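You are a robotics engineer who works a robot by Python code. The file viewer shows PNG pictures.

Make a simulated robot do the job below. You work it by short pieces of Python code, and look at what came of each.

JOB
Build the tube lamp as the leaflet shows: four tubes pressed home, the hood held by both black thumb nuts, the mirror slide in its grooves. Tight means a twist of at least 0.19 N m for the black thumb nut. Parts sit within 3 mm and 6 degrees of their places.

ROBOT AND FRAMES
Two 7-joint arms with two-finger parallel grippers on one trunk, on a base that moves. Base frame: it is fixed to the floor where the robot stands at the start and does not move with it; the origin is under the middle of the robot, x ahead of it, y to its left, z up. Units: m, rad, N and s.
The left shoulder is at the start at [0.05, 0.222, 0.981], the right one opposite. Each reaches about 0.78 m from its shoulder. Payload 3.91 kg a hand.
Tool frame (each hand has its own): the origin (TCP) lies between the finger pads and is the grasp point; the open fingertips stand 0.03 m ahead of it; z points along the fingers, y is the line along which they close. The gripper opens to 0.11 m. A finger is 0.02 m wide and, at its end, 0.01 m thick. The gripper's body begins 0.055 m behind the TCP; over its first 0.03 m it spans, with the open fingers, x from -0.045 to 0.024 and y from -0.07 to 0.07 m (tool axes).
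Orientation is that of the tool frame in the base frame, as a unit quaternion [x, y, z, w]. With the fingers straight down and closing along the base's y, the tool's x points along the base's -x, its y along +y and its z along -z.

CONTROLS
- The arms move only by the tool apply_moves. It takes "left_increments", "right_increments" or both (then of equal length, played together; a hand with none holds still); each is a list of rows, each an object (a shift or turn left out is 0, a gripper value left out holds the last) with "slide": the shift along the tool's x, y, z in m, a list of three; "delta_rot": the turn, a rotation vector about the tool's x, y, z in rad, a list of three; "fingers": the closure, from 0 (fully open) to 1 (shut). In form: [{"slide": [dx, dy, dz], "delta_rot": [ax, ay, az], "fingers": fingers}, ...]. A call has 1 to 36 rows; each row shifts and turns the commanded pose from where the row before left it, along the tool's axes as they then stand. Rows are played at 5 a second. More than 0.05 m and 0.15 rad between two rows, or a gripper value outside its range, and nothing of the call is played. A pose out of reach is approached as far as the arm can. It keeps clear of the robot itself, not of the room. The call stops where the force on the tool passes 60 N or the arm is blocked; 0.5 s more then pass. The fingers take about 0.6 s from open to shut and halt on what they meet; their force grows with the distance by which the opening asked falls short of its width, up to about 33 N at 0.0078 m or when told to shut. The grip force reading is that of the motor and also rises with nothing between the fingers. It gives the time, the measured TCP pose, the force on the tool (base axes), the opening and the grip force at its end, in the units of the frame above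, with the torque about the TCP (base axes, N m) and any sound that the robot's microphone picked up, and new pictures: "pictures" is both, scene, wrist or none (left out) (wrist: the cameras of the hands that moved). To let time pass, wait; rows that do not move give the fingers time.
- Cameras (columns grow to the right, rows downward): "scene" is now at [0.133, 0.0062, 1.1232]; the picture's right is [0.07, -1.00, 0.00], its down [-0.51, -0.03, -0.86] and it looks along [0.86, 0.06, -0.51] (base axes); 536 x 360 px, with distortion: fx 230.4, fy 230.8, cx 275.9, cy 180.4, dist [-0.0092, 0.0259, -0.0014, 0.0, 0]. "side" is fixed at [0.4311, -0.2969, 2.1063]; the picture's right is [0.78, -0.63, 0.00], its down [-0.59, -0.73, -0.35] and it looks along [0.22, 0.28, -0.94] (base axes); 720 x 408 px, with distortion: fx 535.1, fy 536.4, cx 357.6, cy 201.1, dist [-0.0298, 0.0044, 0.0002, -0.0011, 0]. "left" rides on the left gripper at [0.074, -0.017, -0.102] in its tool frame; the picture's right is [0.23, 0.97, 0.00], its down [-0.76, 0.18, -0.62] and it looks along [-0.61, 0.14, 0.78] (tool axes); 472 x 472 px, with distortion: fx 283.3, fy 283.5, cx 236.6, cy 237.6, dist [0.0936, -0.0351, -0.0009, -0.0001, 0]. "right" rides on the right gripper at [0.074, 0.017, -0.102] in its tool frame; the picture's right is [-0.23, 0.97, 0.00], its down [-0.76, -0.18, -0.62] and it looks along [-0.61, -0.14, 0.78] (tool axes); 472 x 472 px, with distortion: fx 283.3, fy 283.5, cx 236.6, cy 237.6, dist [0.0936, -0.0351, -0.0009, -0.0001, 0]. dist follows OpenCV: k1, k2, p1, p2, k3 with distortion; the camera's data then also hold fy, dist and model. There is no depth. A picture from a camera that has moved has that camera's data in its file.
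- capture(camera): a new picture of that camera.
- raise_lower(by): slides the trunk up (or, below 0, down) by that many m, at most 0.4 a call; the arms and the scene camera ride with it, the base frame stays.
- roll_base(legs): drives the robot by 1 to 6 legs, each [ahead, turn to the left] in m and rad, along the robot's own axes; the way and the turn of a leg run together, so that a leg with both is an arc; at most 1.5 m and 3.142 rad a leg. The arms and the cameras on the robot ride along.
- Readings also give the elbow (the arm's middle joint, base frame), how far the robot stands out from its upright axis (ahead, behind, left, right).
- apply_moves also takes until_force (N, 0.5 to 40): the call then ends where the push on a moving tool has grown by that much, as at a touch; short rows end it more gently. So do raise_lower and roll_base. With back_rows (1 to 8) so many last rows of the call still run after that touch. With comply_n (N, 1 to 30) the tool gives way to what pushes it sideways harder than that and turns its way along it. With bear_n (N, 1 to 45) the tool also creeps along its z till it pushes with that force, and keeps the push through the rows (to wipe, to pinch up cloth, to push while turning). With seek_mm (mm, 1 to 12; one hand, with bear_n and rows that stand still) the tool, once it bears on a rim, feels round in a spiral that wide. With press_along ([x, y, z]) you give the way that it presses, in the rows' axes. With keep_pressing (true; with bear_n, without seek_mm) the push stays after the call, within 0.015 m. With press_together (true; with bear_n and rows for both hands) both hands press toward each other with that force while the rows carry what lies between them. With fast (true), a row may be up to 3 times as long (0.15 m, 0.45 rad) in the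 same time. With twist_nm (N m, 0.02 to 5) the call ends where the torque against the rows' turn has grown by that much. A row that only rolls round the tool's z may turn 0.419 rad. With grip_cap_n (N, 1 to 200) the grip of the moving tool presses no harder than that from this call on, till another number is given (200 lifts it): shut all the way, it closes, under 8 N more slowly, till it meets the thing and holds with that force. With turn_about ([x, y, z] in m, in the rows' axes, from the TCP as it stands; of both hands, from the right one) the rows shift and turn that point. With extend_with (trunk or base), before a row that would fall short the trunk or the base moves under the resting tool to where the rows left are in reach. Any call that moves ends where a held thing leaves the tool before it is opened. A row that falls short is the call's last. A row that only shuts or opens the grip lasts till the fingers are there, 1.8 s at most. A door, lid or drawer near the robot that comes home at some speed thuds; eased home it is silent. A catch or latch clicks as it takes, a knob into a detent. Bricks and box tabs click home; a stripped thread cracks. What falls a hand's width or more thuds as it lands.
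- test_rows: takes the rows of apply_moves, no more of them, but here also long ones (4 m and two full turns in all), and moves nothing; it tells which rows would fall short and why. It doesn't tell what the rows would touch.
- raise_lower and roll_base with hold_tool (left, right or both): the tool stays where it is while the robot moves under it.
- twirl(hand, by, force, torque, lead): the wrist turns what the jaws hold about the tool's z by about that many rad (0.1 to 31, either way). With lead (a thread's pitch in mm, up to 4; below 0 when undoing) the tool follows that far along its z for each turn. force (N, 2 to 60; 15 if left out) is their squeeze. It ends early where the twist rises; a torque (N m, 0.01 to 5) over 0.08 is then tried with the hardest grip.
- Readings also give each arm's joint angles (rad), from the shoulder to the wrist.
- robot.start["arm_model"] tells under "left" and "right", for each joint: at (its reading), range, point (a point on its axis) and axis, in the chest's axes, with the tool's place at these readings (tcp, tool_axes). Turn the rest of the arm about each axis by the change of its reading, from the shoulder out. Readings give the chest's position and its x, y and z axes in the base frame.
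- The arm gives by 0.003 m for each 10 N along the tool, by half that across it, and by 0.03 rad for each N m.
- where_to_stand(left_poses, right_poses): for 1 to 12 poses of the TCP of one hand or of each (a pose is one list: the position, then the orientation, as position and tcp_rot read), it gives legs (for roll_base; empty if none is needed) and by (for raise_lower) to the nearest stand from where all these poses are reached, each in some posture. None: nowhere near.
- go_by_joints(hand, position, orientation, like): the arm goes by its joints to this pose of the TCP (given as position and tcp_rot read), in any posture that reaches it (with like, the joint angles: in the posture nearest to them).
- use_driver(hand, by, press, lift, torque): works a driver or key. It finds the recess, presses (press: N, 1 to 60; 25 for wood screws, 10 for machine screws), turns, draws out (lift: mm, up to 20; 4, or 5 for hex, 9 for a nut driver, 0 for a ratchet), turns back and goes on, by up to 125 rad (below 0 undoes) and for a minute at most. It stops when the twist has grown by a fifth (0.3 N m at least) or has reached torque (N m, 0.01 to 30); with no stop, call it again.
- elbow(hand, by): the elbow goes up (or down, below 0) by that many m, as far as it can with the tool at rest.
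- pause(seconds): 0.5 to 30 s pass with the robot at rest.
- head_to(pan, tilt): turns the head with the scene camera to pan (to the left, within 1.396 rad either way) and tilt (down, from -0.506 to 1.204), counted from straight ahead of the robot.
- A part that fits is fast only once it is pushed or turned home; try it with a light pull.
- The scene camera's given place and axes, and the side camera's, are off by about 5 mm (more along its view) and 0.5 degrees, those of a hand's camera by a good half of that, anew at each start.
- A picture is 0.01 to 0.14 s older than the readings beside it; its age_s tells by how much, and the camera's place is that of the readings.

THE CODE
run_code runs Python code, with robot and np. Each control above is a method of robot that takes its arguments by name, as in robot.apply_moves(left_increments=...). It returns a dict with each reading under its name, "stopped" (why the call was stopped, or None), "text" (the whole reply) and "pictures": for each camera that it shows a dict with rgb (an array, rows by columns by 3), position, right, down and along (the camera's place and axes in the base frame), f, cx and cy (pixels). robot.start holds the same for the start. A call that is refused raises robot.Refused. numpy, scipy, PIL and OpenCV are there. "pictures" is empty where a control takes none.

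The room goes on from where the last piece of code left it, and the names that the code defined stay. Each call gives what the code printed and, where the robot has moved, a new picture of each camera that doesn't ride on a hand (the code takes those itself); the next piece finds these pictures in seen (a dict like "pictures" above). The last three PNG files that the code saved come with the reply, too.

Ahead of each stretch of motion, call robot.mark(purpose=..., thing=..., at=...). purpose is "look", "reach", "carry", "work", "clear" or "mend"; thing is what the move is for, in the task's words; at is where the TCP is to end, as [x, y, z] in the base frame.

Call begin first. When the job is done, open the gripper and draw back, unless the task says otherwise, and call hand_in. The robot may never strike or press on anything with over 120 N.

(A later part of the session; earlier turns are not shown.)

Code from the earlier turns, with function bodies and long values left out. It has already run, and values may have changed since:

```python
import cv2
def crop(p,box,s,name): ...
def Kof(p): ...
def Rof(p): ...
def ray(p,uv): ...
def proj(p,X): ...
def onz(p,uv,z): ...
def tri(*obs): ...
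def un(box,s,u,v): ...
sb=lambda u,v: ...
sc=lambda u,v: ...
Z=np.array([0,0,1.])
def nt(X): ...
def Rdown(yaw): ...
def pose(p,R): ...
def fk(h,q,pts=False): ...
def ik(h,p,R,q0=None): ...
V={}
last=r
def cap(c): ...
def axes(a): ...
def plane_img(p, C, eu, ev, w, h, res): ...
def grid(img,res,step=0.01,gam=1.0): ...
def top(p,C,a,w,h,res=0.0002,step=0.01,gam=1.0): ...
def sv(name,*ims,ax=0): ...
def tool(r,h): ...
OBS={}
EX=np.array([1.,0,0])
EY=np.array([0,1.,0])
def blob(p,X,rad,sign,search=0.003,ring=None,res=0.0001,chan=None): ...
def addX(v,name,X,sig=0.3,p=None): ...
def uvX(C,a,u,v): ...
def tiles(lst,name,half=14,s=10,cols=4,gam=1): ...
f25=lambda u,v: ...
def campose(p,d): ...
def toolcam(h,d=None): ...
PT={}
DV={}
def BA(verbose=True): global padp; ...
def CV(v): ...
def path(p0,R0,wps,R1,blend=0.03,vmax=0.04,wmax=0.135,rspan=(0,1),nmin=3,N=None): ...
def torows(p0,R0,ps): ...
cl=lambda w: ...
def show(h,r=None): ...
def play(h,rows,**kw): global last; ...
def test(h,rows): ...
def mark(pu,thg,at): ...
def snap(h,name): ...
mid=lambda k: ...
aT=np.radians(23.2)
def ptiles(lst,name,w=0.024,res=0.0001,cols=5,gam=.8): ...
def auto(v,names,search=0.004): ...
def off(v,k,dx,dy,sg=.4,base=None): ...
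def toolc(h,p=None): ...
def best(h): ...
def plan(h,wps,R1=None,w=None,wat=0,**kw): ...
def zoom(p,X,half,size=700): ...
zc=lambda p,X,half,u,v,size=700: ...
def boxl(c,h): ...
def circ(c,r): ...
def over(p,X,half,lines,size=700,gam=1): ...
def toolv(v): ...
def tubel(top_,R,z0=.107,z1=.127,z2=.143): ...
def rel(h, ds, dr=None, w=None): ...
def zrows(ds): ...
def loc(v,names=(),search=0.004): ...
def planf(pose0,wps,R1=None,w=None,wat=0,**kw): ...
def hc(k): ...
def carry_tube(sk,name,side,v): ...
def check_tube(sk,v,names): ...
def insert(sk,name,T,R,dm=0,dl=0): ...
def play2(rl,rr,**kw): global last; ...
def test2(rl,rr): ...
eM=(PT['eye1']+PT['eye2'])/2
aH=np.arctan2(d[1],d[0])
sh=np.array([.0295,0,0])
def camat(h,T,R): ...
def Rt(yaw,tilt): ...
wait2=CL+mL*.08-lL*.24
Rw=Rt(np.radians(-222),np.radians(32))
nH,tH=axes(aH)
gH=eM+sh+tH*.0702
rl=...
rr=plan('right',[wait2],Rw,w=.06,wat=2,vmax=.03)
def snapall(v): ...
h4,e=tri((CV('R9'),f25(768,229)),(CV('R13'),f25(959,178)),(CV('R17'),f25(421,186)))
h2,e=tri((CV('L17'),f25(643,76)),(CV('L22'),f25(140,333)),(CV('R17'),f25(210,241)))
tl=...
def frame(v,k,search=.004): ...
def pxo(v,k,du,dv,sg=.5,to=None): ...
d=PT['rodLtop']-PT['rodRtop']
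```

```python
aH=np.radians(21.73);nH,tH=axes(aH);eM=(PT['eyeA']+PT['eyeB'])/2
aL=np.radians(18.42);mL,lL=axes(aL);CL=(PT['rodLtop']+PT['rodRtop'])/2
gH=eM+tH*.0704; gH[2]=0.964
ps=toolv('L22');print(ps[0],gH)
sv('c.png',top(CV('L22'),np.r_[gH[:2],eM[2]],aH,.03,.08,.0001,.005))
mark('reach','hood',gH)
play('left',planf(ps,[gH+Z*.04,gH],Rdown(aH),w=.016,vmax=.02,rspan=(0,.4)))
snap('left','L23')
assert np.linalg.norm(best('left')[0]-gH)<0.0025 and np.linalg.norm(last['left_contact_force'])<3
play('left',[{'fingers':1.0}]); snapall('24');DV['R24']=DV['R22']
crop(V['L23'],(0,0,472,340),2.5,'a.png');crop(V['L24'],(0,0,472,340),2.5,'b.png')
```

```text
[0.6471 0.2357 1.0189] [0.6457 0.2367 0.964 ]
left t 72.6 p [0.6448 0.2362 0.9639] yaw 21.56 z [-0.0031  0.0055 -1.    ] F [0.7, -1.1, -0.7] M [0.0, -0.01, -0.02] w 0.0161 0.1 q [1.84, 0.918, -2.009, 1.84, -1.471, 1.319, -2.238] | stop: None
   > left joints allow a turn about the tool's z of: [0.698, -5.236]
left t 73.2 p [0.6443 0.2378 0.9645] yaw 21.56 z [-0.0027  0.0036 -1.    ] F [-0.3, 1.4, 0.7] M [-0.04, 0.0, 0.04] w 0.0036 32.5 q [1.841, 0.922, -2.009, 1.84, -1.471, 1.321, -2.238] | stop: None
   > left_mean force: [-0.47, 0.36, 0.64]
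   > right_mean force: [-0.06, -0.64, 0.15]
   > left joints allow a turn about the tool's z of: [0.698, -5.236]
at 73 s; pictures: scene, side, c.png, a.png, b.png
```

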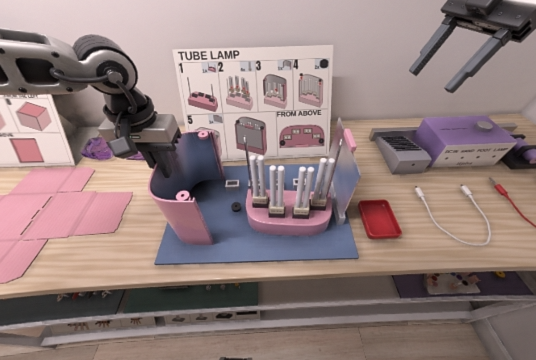

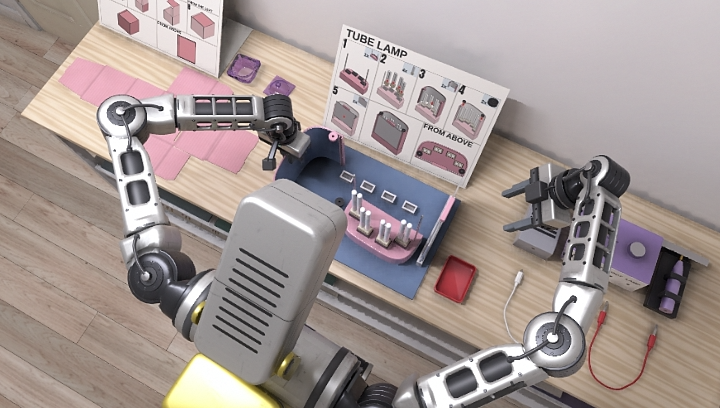

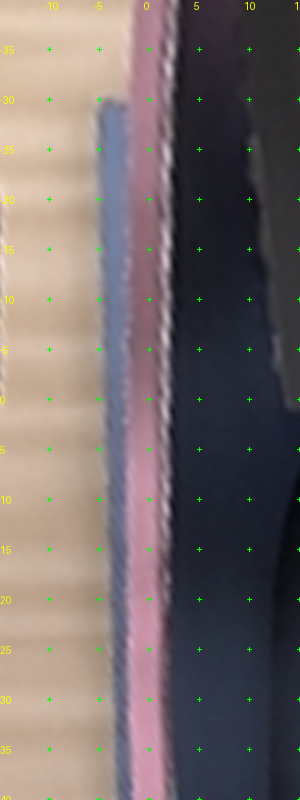

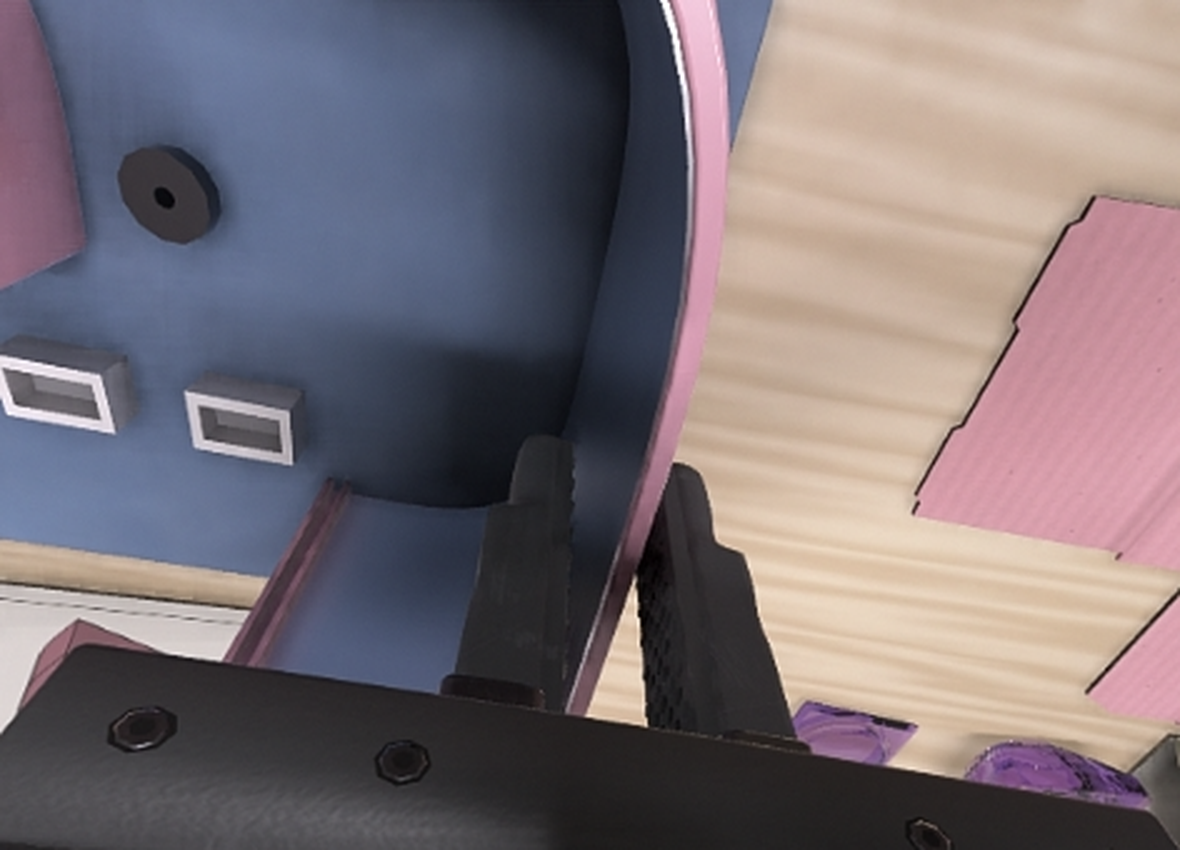

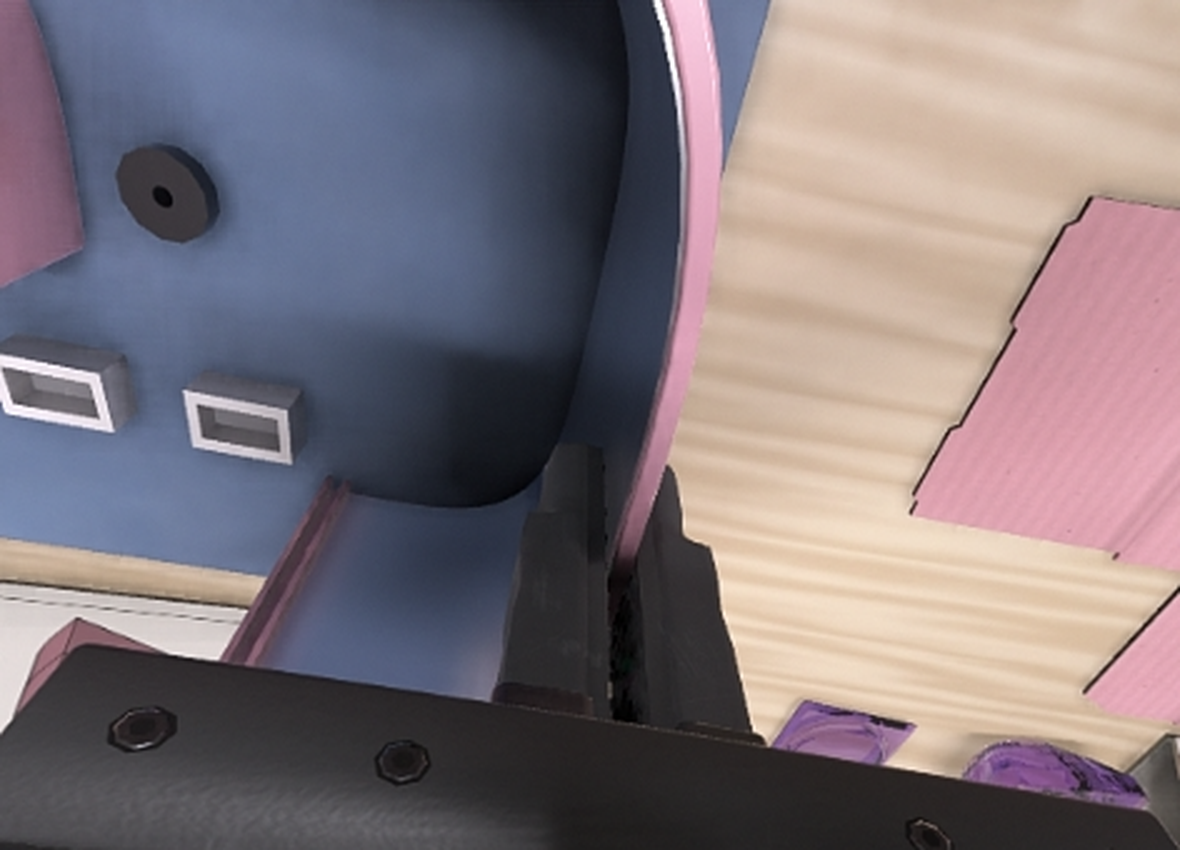

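```python
frame('L24','h1');ps=loc('L24',['nut1'])
T,R=ps
eT=[R.T@(PT[k]-T) for k in('eyeA','eyeB')];print(eT)
pH=CL-mL*.0704; pH[2]=1.048
rows=planf(ps,[T+Z*.275,np.r_[pH[:2],1.24],pH],Rdown(aL+np.pi/2),vmax=.036,blend=.05,rspan=(.1,.62))
test('left',rows)
# clearance of the hood's lower edge to the rods
ps_=path(T,R,[T+Z*.275,np.r_[pH[:2],1.24],pH],Rdown(aL+np.pi/2),vmax=.036,blend=.05,rspan=(.1,.62))
a=np.linspace(0,np.pi,80); ol=np.c_[.098*np.sign(np.cos(a))*abs(np.cos(a))**.45,-.093+.093*np.sin(a)**.45,0*a+.156]
for p_,R_ in ps_:
    W=p_+ol@R_.T; print(p_.round(3),round(W[:,2].min(),3),[round(np.linalg.norm(W[:,:2]-PT[k][:2],axis=1).min(),3) for k in('rodLtop','rodRtop')])
```

```text
L24 h1 0.2 0.8 95
L24 nut1 [-0.6 -0.1  0. ] 44.3
loc L24 [ 0.1  0.4 -0.  -0.6  0.3 -0.6] res 0.4 T [0.645  0.2367 0.9637] z [ 0.0005  0.003  -1.    ]
[array([ 0.0852, -0.0707, -0.0105]), array([-0.0866, -0.0705, -0.0103])]
24 every row is in reach
[0.645 0.237 0.974] 0.818 [np.float64(0.128), np.float64(0.272)]
[0.645 0.237 0.995] 0.839 [np.float64(0.128), np.float64(0.272)]
[0.645 0.237 1.027] 0.871 [np.float64(0.128), np.float64(0.272)]
[0.645 0.237 1.059] 0.903 [np.float64(0.116), np.float64(0.259)]
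[0.645 0.237 1.091] 0.934 [np.float64(0.098), np.float64(0.245)]
[0.645 0.237 1.122] 0.966 [np.float64(0.081), np.float64(0.232)]
[0.645 0.237 1.154] 0.998 [np.float64(0.065), np.float64(0.223)]
[0.645 0.237 1.186] 1.03 [np.float64(0.051), np.float64(0.217)]
[0.646 0.231 1.217] 1.061 [np.float64(0.038), np.float64(0.209)]
[0.648 0.207 1.236] 1.08 [np.float64(0.014), np.float64(0.186)]
[0.651 0.176 1.239] 1.083 [np.float64(0.008), np.float64(0.16)]
[0.654 0.144 1.239] 1.083 [np.float64(0.028), np.float64(0.136)]
[0.658 0.113 1.239] 1.083 [np.float64(0.049), np.float64(0.116)]
[0.661 0.081 1.239] 1.083 [np.float64(0.048), np.float64(0.094)]
[0.664 0.049 1.24 ] 1.084 [np.float64(0.054), np.float64(0.068)]
[0.667 0.018 1.24 ] 1.084 [np.float64(0.059), np.float64(0.036)]
[ 0.67  -0.013  1.232] 1.076 [np.float64(0.03), np.float64(0.007)]
[ 0.672 -0.03   1.207] 1.051 [np.float64(0.014), np.float64(0.01)]
[ 0.672 -0.031  1.175] 1.019 [np.float64(0.012), np.float64(0.012)]
[ 0.672 -0.031  1.143] 0.987 [np.float64(0.012), np.float64(0.012)]
[ 0.672 -0.031  1.112] 0.956 [np.float64(0.012), np.float64(0.012)]
[ 0.672 -0.031  1.08 ] 0.924 [np.float64(0.012), np.float64(0.012)]
[ 0.672 -0.031  1.059] 0.903 [np.float64(0.012), np.float64(0.012)]
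[ 0.672 -0.031  1.048] 0.892 [np.float64(0.012), np.float64(0.012)]
at 73 s; pictures: scene, side
```

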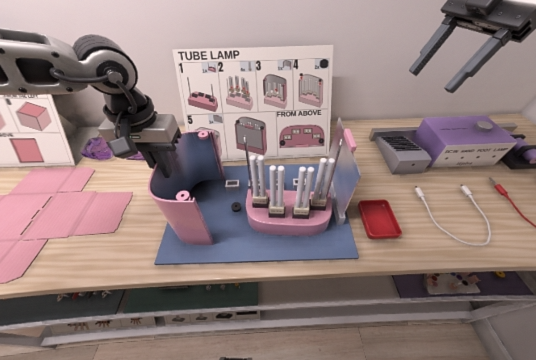

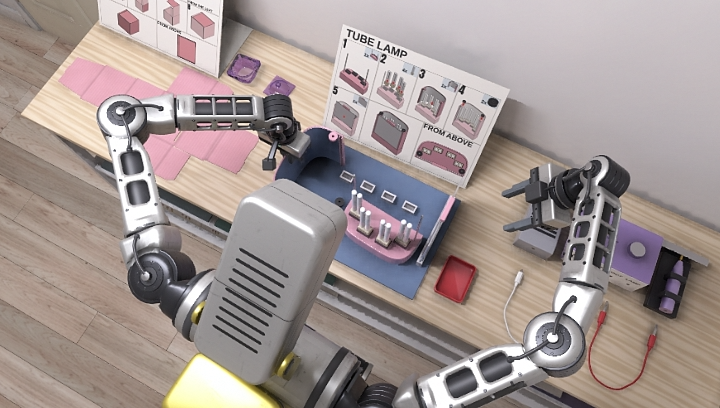

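```python
pH=CL-mL*.0704-lL*.0007
mark('carry','hood',np.r_[pH[:2],1.016])
rows=planf(ps,[T+Z*.268,np.r_[pH[:2],1.235],np.r_[pH[:2],1.207]],Rdown(aL+np.pi/2),vmax=.036,blend=.05,rspan=(.13,.9))
play('left',rows); snapall('25');DV['R25']=DV['R22']
crop(V['L25'],(0,0,472,340),2.5,'a.png');crop(V['R25'],(0,0,472,340),2.5,'b.png')
```

```text
left t 77.0 p [ 0.6741 -0.0311  1.2074] yaw 108.81 z [-0.0047 -0.0065 -1.    ] F [-0.4, 0.3, -2.2] M [0.0, 0.08, 0.03] w 0.0039 32.7 q [2.393, 0.161, -1.866, 1.503, -0.747, 1.532, -0.387] | stop: None
   > left joints allow a turn about the tool's z of: [2.793, -2.618]
at 77 s; pictures: scene, side, a.png, b.png
```

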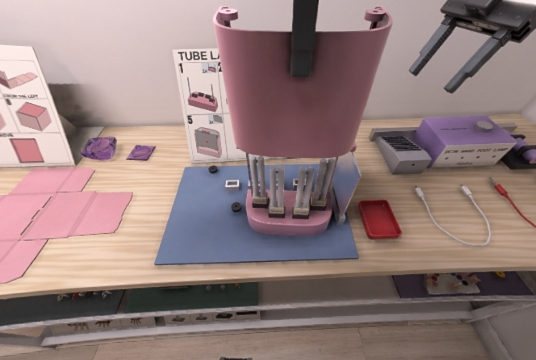

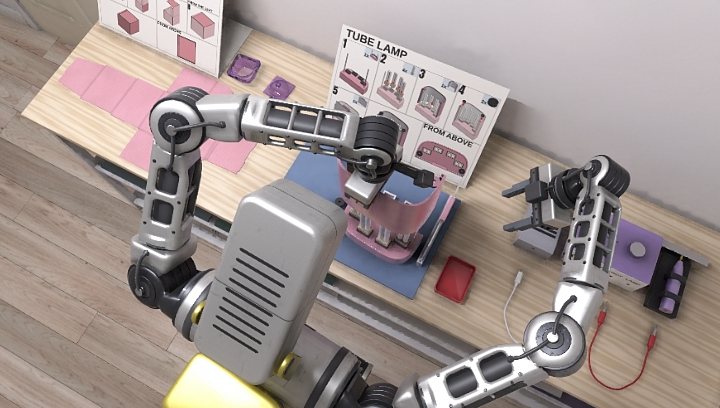

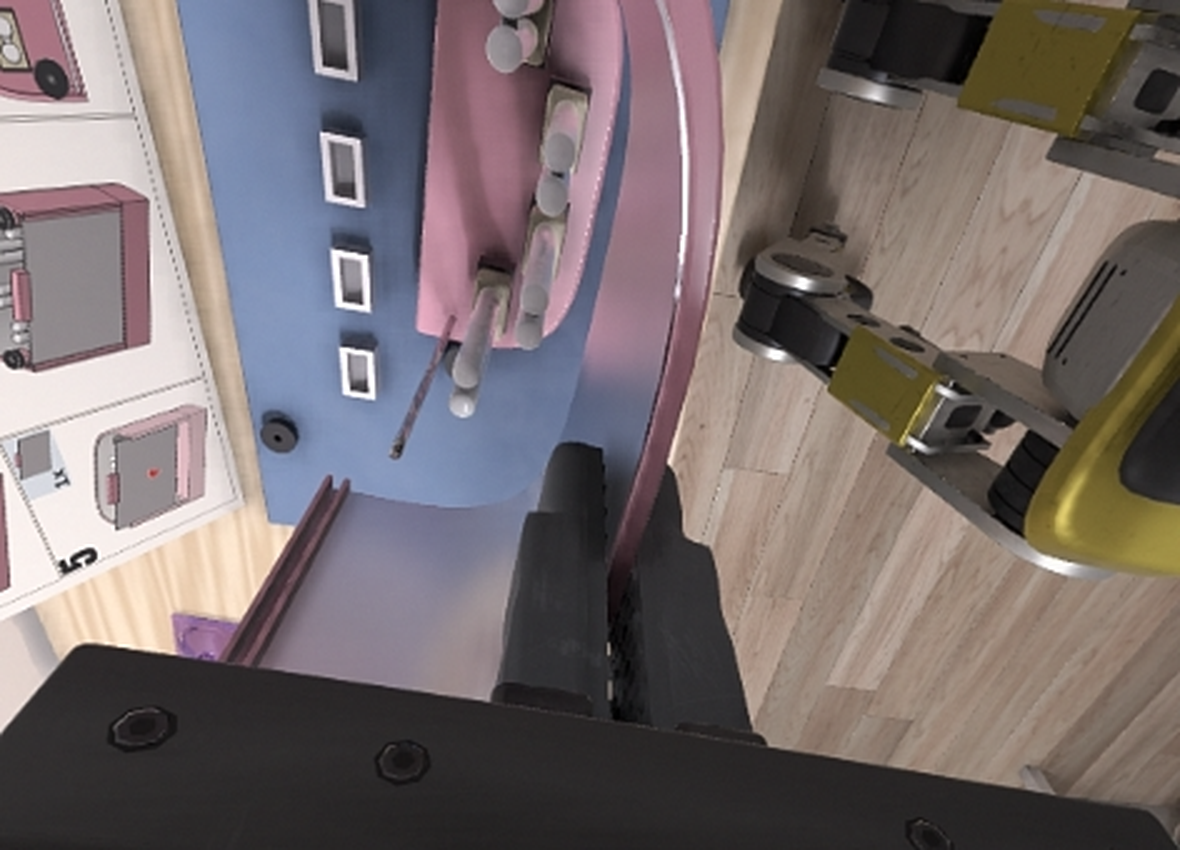

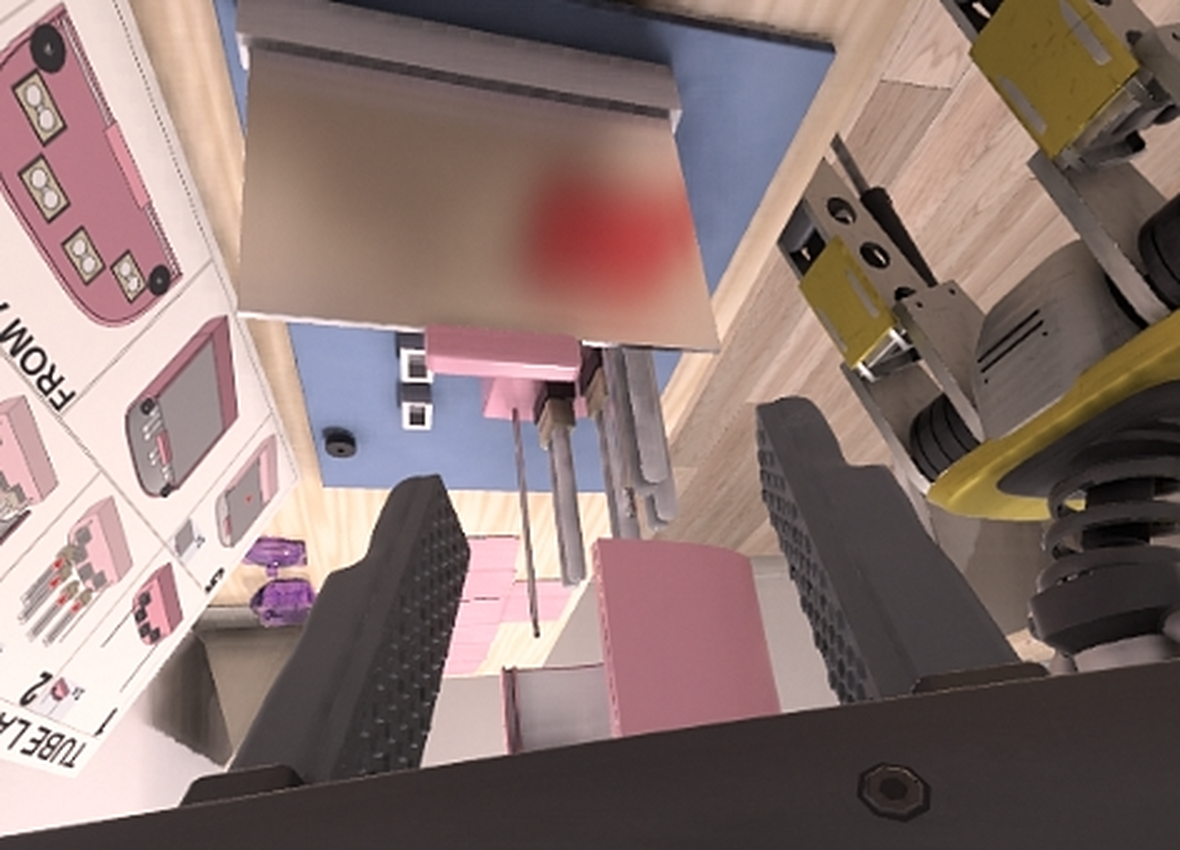

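```python
for i in(1,2,3): frame('L25',f'h{i}')
OBS[('L25','rodLtop')]=(f25(394,456),.7)
ps=loc('L25',['nut2'])
play('left',planf(ps,[np.r_[pH[:2],1.19],np.r_[pH[:2],1.044]],Rdown(aL+np.pi/2),vmax=.025,rspan=(0,.2)))
snapall('26');DV['R26']=DV['R22']
crop(V['L26'],(0,0,472,340),2.5,'a.png')
T,R=best('left')
E=[T+R@e for e in eT]; print(E,PT['rodRtop'],PT['rodLtop'])
lines=[circ(e,.011) for e in E]+[circ(e,.003) for e in E]
sv('b.png',*[np.concatenate([over(CV(v),e,h,lines,450) for v,h in(('sc26',14),('R26',16),('side26',14))],1) for e in E])
sv('c.png',zoom(CV('R26'),CL,70,900))
```

```text
L25 h1 0.4 -0.7 104
L25 h2 0.5 -0.8 112
L25 h3 0.5 -1.2 105
L25 nut2 [ 0.6 -0.   0. ] 47.9
loc L25 [ 0.2  0.1  0.2 -0.9  0.6  1. ] res 0.8 T [ 0.6744 -0.0305  1.2087] z [-0.0056 -0.0038 -1.    ]
left t 79.2 p [ 0.6727 -0.0323  1.043 ] yaw 108.23 z [-0.0007 -0.0044 -1.    ] F [0.7, -0.2, -2.0] M [-0.03, 0.06, -0.01] w 0.0039 33.3 q [2.196, 0.12, -2.066, 1.775, -0.976, 1.119, -0.244] | stop: None
   > left joints allow a turn about the tool's z of: [2.793, -2.967]
[array([ 0.7664, -0.0904,  1.0532]), array([0.7126, 0.0728, 1.0524])] [ 0.7664 -0.0906  1.0353] [0.712  0.0726 1.0355]
at 79 s; pictures: scene, side, a.png, b.png, c.png
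```

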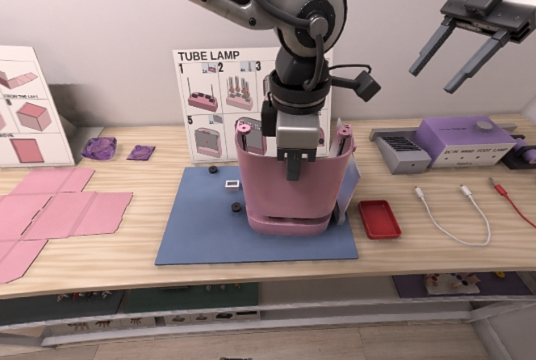

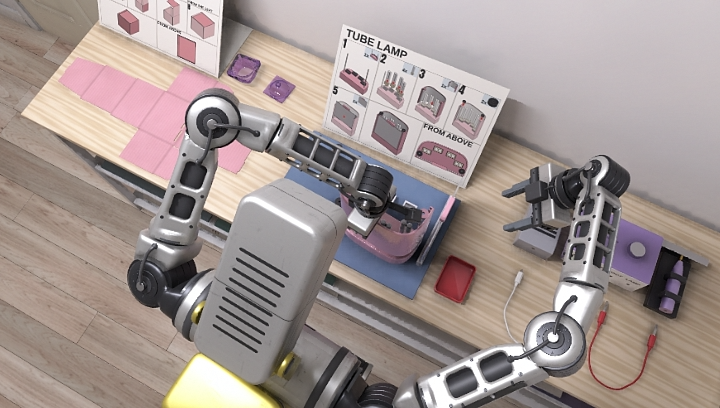

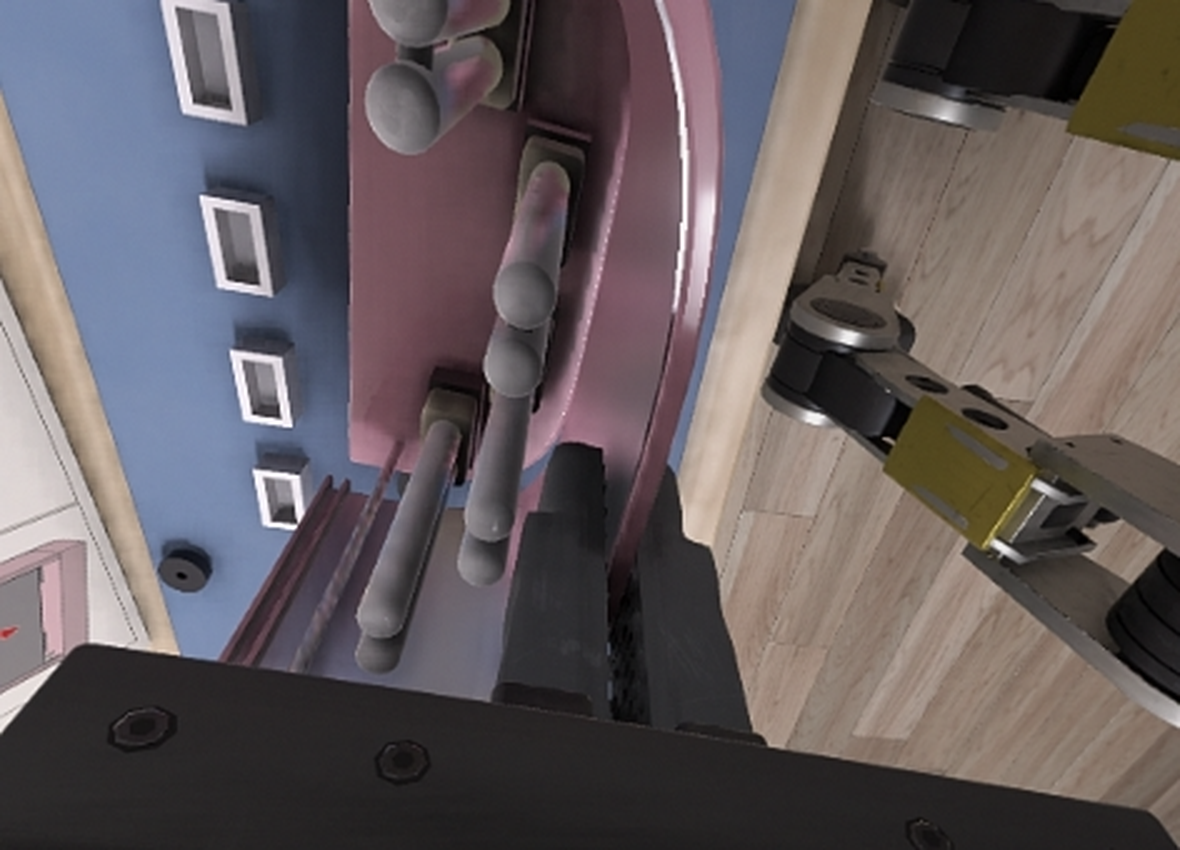

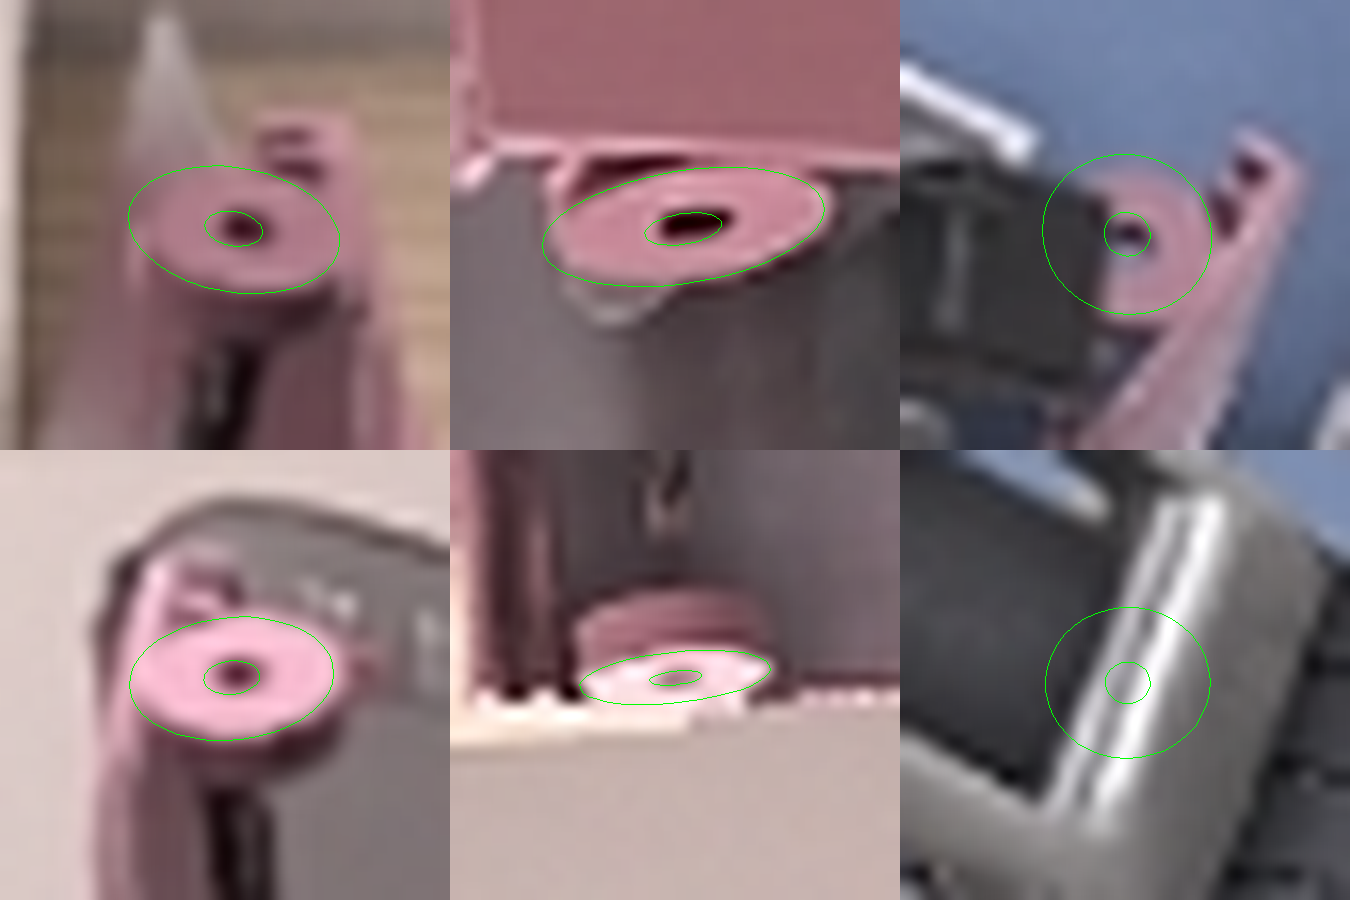

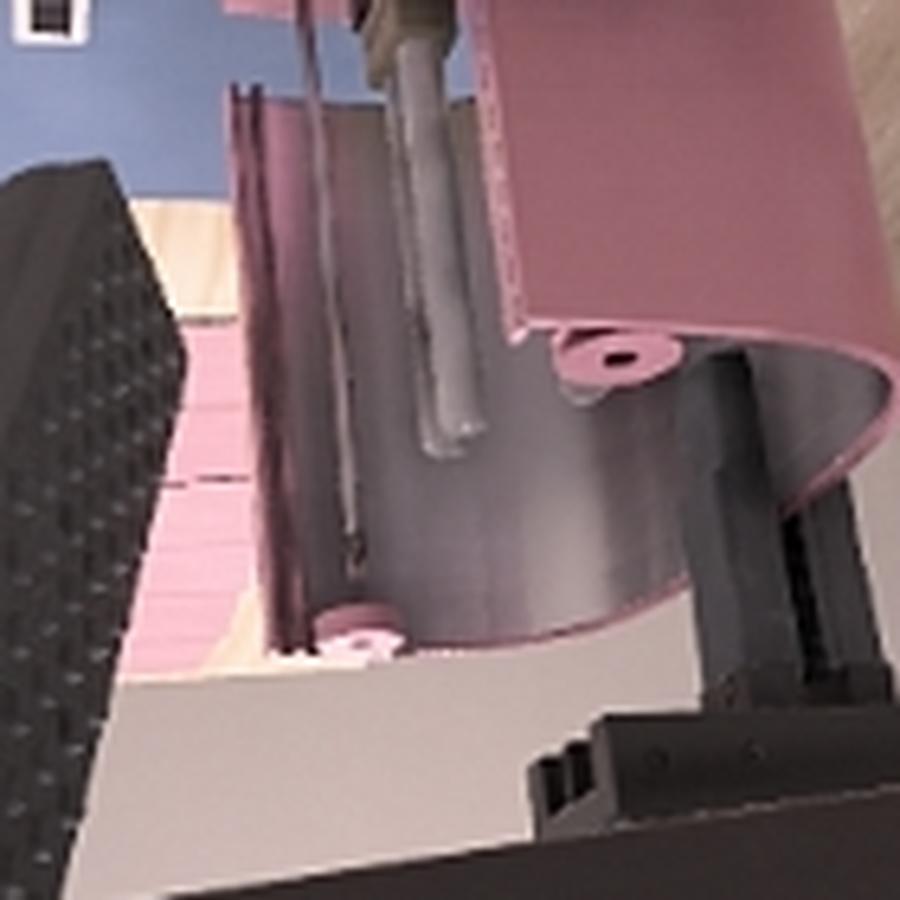

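```python
mark('carry','hood',np.r_[pH[:2],1.015])
play('left',rel('left',[lL*.0004-Z*.003]+[-Z*.003]*3+[-Z*.004]*3+[-Z*.0025]*4,dr=[[0,0,.004]]),until_force=6)
print(toolc('left')[0])
snapall('27');DV['R27']=DV['R22']
sv('a.png',zoom(CV('R27'),CL-Z*.03,70,700),zoom(CV('sc27'),CL-Z*.1,70,700),ax=1)
crop(V['L27'],(0,0,472,340),2.5,'b.png')
```

```text
left t 82.1 p [ 0.673  -0.0328  1.0134] yaw 108.30 z [ 0. -0. -1.] F [0.1, -0.6, -2.6] M [-0.06, 0.07, 0.03] w 0.0039 33.2 q [2.147, 0.096, -2.105, 1.785, -1.03, 1.059, -0.213] | stop: stopped in row 11 (left hand): the force on the tool changed by as much as was asked; the commanded pose now lies on the row's line, as far along as the tool got
   > left joints allow a turn about the tool's z of: [2.967, -3.142]
[ 0.6732 -0.032   1.0137]
at 82 s; pictures: scene, side, a.png, b.png
```

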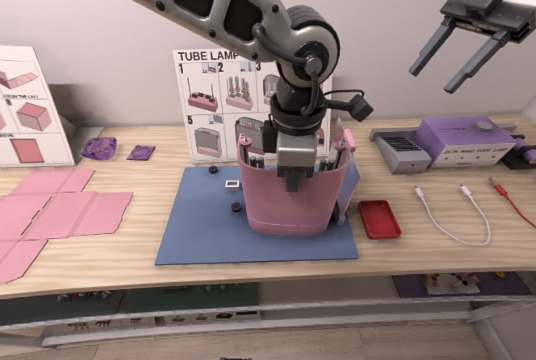

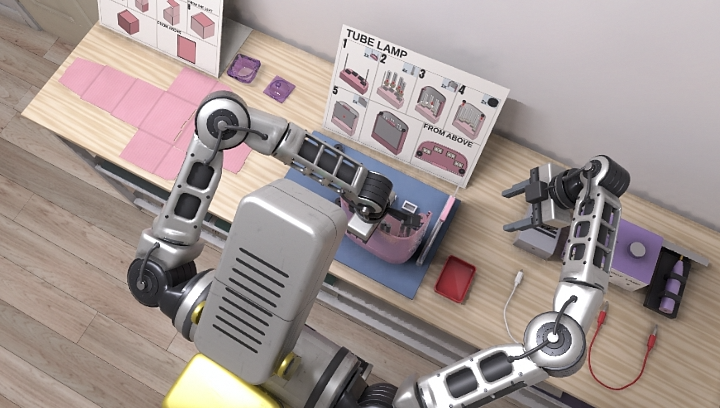

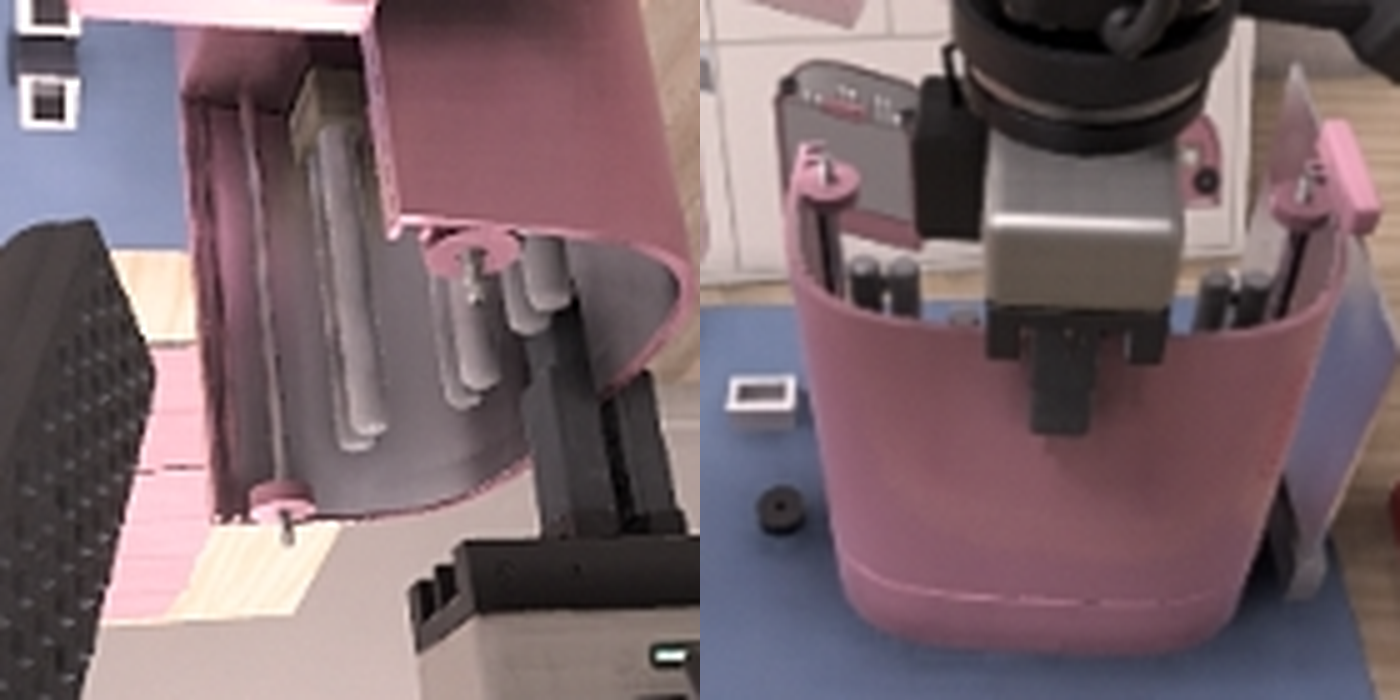

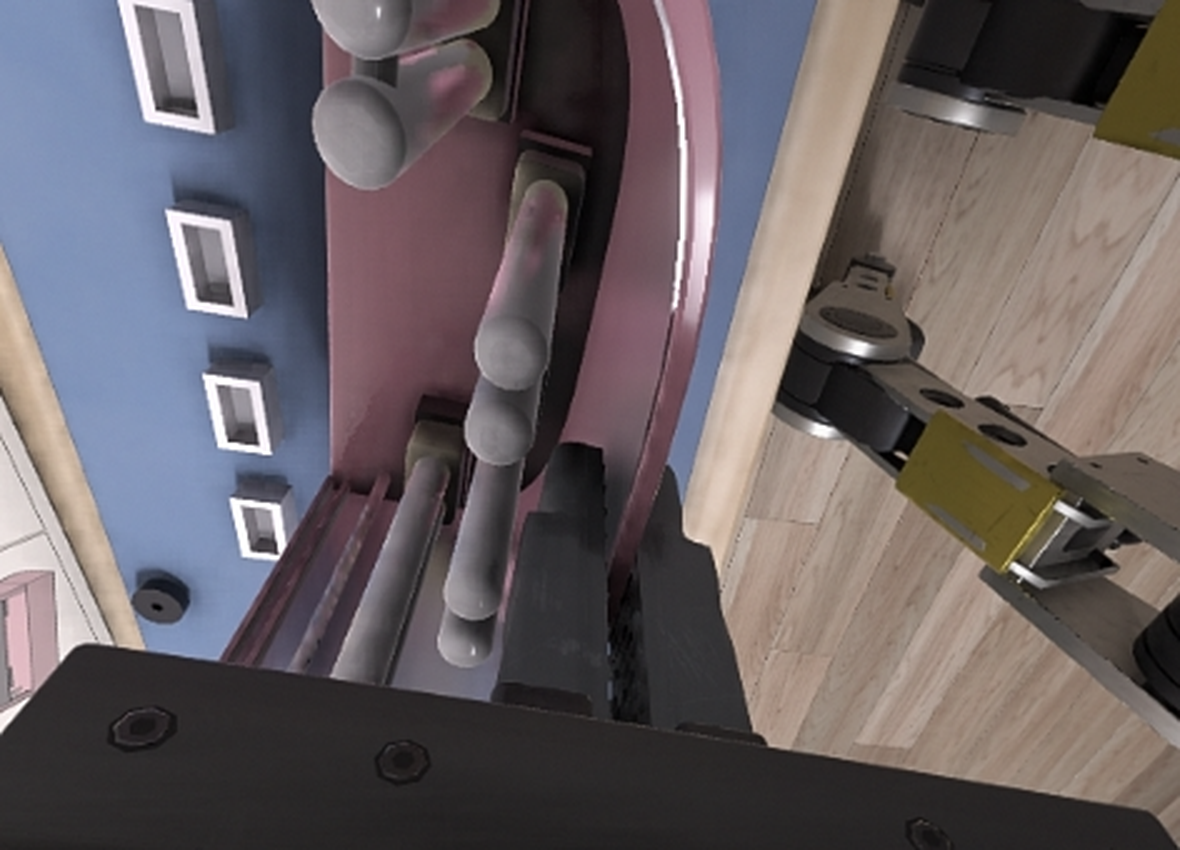

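```python
T,R=best('left')
mark('clear','hood',T+Z*.08)
play('left',[{'slide':[0,0,.001]},{'fingers':cl(.013)}])
g=PT['nut2'].copy(); g[2]=0.840
mark('reach','black thumb nut',g)
aN=aL+np.pi/2
rows=plan('left',[T+Z*.105,np.r_[g[:2],1.11],g+Z*.04],Rdown(aN),w=.042,wat=5,vmax=.04,blend=.06)
test('left',rows)
play('left',rows); snapall('28');DV['R28']=DV['R22']
crop(V['L28'],(0,0,472,340),2.5,'a.png')
sv('b.png',zoom(CV('R28'),CL-Z*.03,70,700),zoom(CV('sc28'),CL-Z*.1,70,700),ax=1)
sv('c.png',top(CV('L28'),PT['nut2'],aL,.04,.04,.00007,.005,.6),top(CV('L18'),PT['nut1'],aL,.04,.04,.00007,.005,.6),ax=1)
```

```text
left t 82.8 p [ 0.6711 -0.0308  1.012 ] yaw 108.30 z [ 0. -0. -1.] F [0.2, -0.5, -0.1] M [0.0, -0.02, 0.01] w 0.0131 0.0 q [2.145, 0.098, -2.108, 1.787, -1.033, 1.058, -0.211] | stop: None
   > left joints allow a turn about the tool's z of: [2.967, -3.142]
17 every row is in reach
left t 86.7 p [0.7846 0.2333 0.8793] yaw 108.30 z [ 0.0004 -0.0028 -1.    ] F [0.4, -0.1, -0.2] M [-0.01, 0.06, -0.03] w 0.0419 0.0 q [1.635, 0.389, -2.162, 1.047, -1.206, 1.121, -1.04] | stop: None
   > left joints allow a turn about the tool's z of: [1.92, -4.014]
at 87 s; pictures: scene, side, a.png, b.png, c.png
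```

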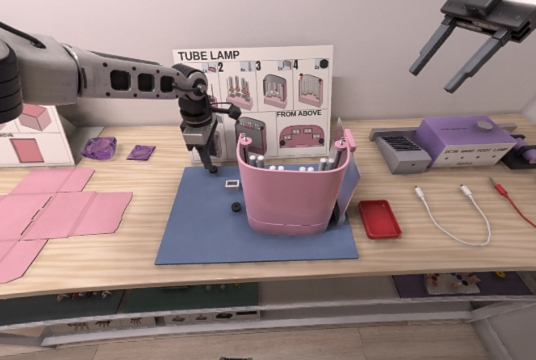

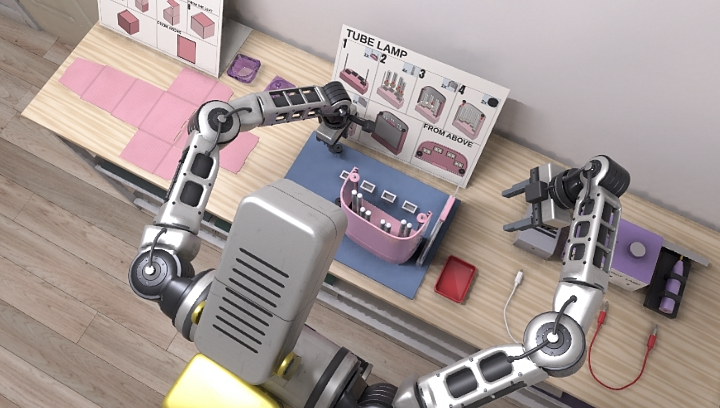

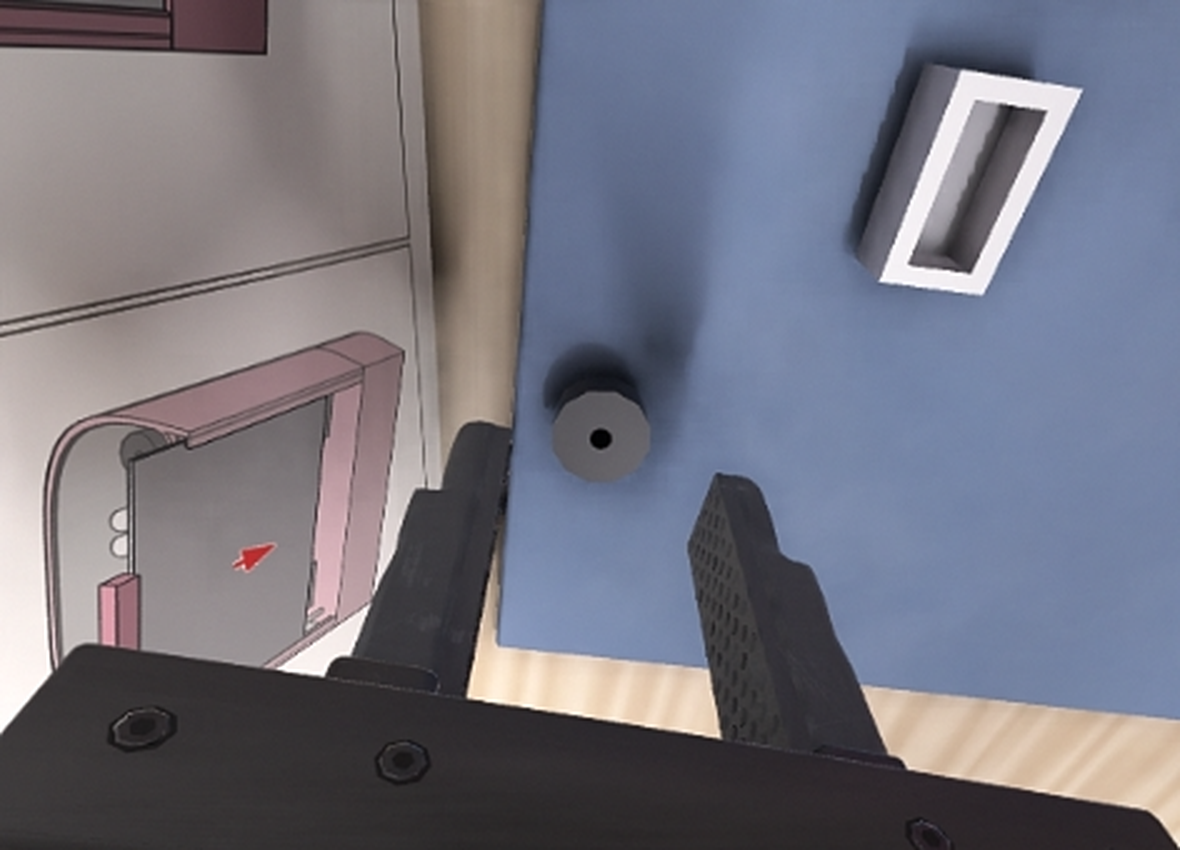

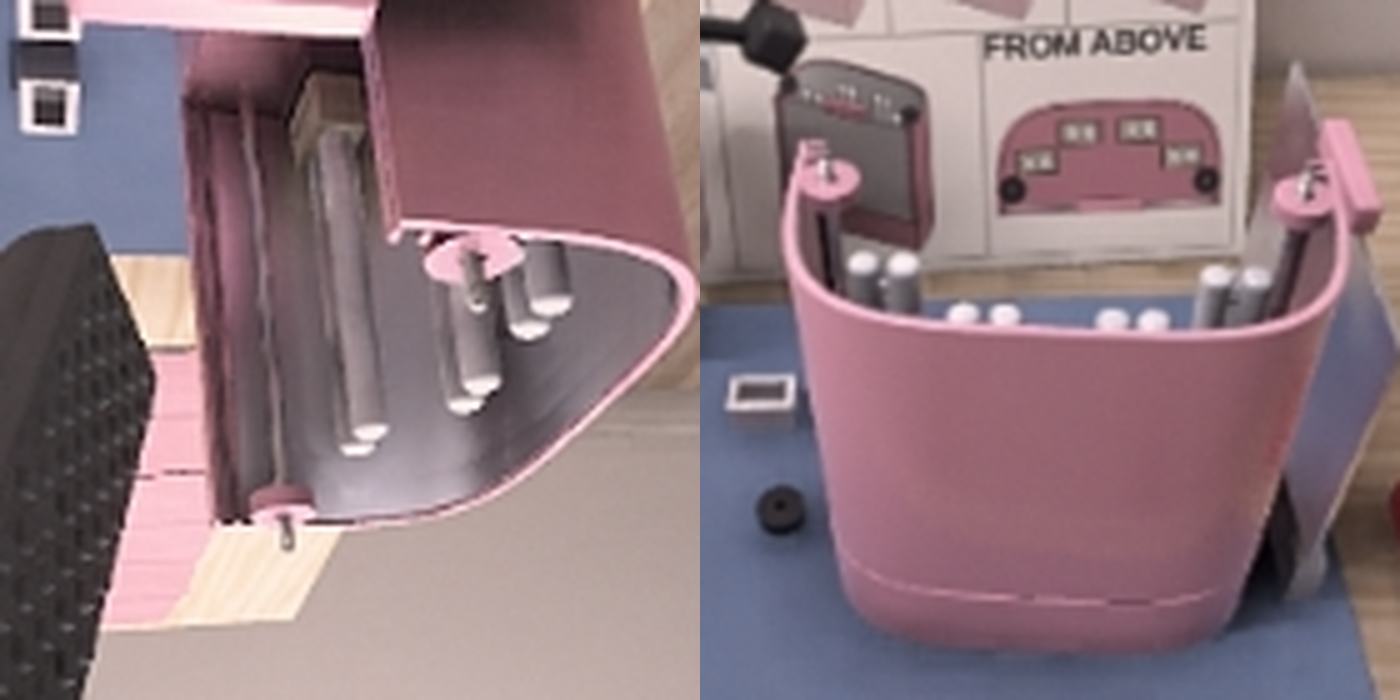

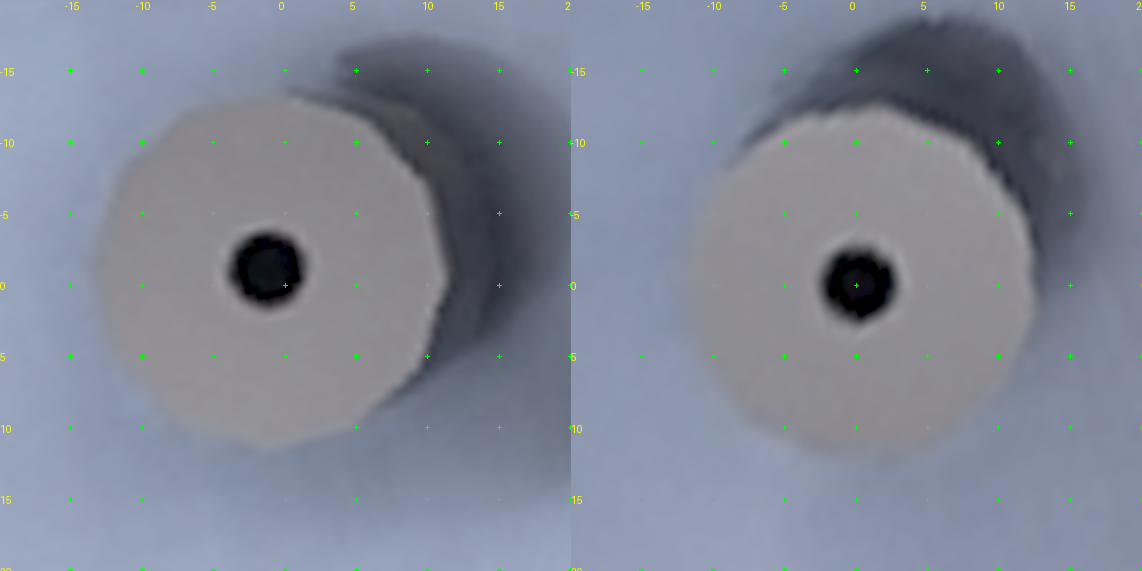

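```python
frame('L28','h1');ps=loc('L28',['nut2'])
g=onz(CV('L28'),OBS[('L28','nut2')][0],PT['nut2'][2]);print(g);g[2]=0.8415
aN=aL+np.radians(75)
mark('reach','black thumb nut',g)
play('left',planf(ps,[g+Z*.02,g],Rdown(aN),w=.036,vmax=.015,rspan=(0,.7)))
snap('left','L29')
assert np.linalg.norm(best('left')[0]-g)<0.0025 and np.linalg.norm(last['left_contact_force'])<3
play('left',[{'fingers':1.0}]); snapall('30');DV['R30']=DV['R22']
def nutview(v,z=.0195):
    c=toolcam('left');c['rgb']=V[v]['rgb']
    return grid(plane_img(c,np.array([0,0,z]),EY,-EX,.04,.04,.00007),.00007,.005,.6)
sv('a.png',nutview('L29'),nutview('L30'),ax=1)
sv('b.png',zoom(CV('R30'),PT['nut2'],20),zoom(CV('L30'),PT['nut2'],60),ax=1)
```

```text
L28 h1 -0.8 -0.8 125
L28 nut2 [0.7 1.5 0. ] 84.4
loc L28 [ 1.  -0.7  0.3  0.8  1.1  0.2] res 0.8 T [0.7837 0.2325 0.8787] z [ 0.0025 -0.0008 -1.    ]
[0.7836 0.2339 0.8219]
left t 88.0 p [0.7838 0.2331 0.844 ] yaw 93.56 z [-0.0044  0.0041 -1.    ] F [0.1, 0.0, -0.7] M [0.0, 0.01, -0.01] w 0.0358 0.0 q [1.541, 0.361, -2.142, 0.97, -1.241, 1.087, -1.318] | stop: None
   > left joints allow a turn about the tool's z of: [1.571, -4.363]
left t 88.6 p [0.7835 0.233  0.844 ] yaw 93.56 z [-0.0043  0.0013 -1.    ] F [-0.4, -0.2, 0.3] M [0.03, 0.01, -0.01] w 0.0232 32.8 q [1.541, 0.363, -2.142, 0.972, -1.241, 1.087, -1.318] | stop: None
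   > left_mean force: [0.11, -0.08, 0.06]
   > right_mean force: [0.16, -0.2, -0.35]
   > left joints allow a turn about the tool's z of: [1.571, -4.363]
at 89 s; pictures: scene, side, a.png, b.png
```

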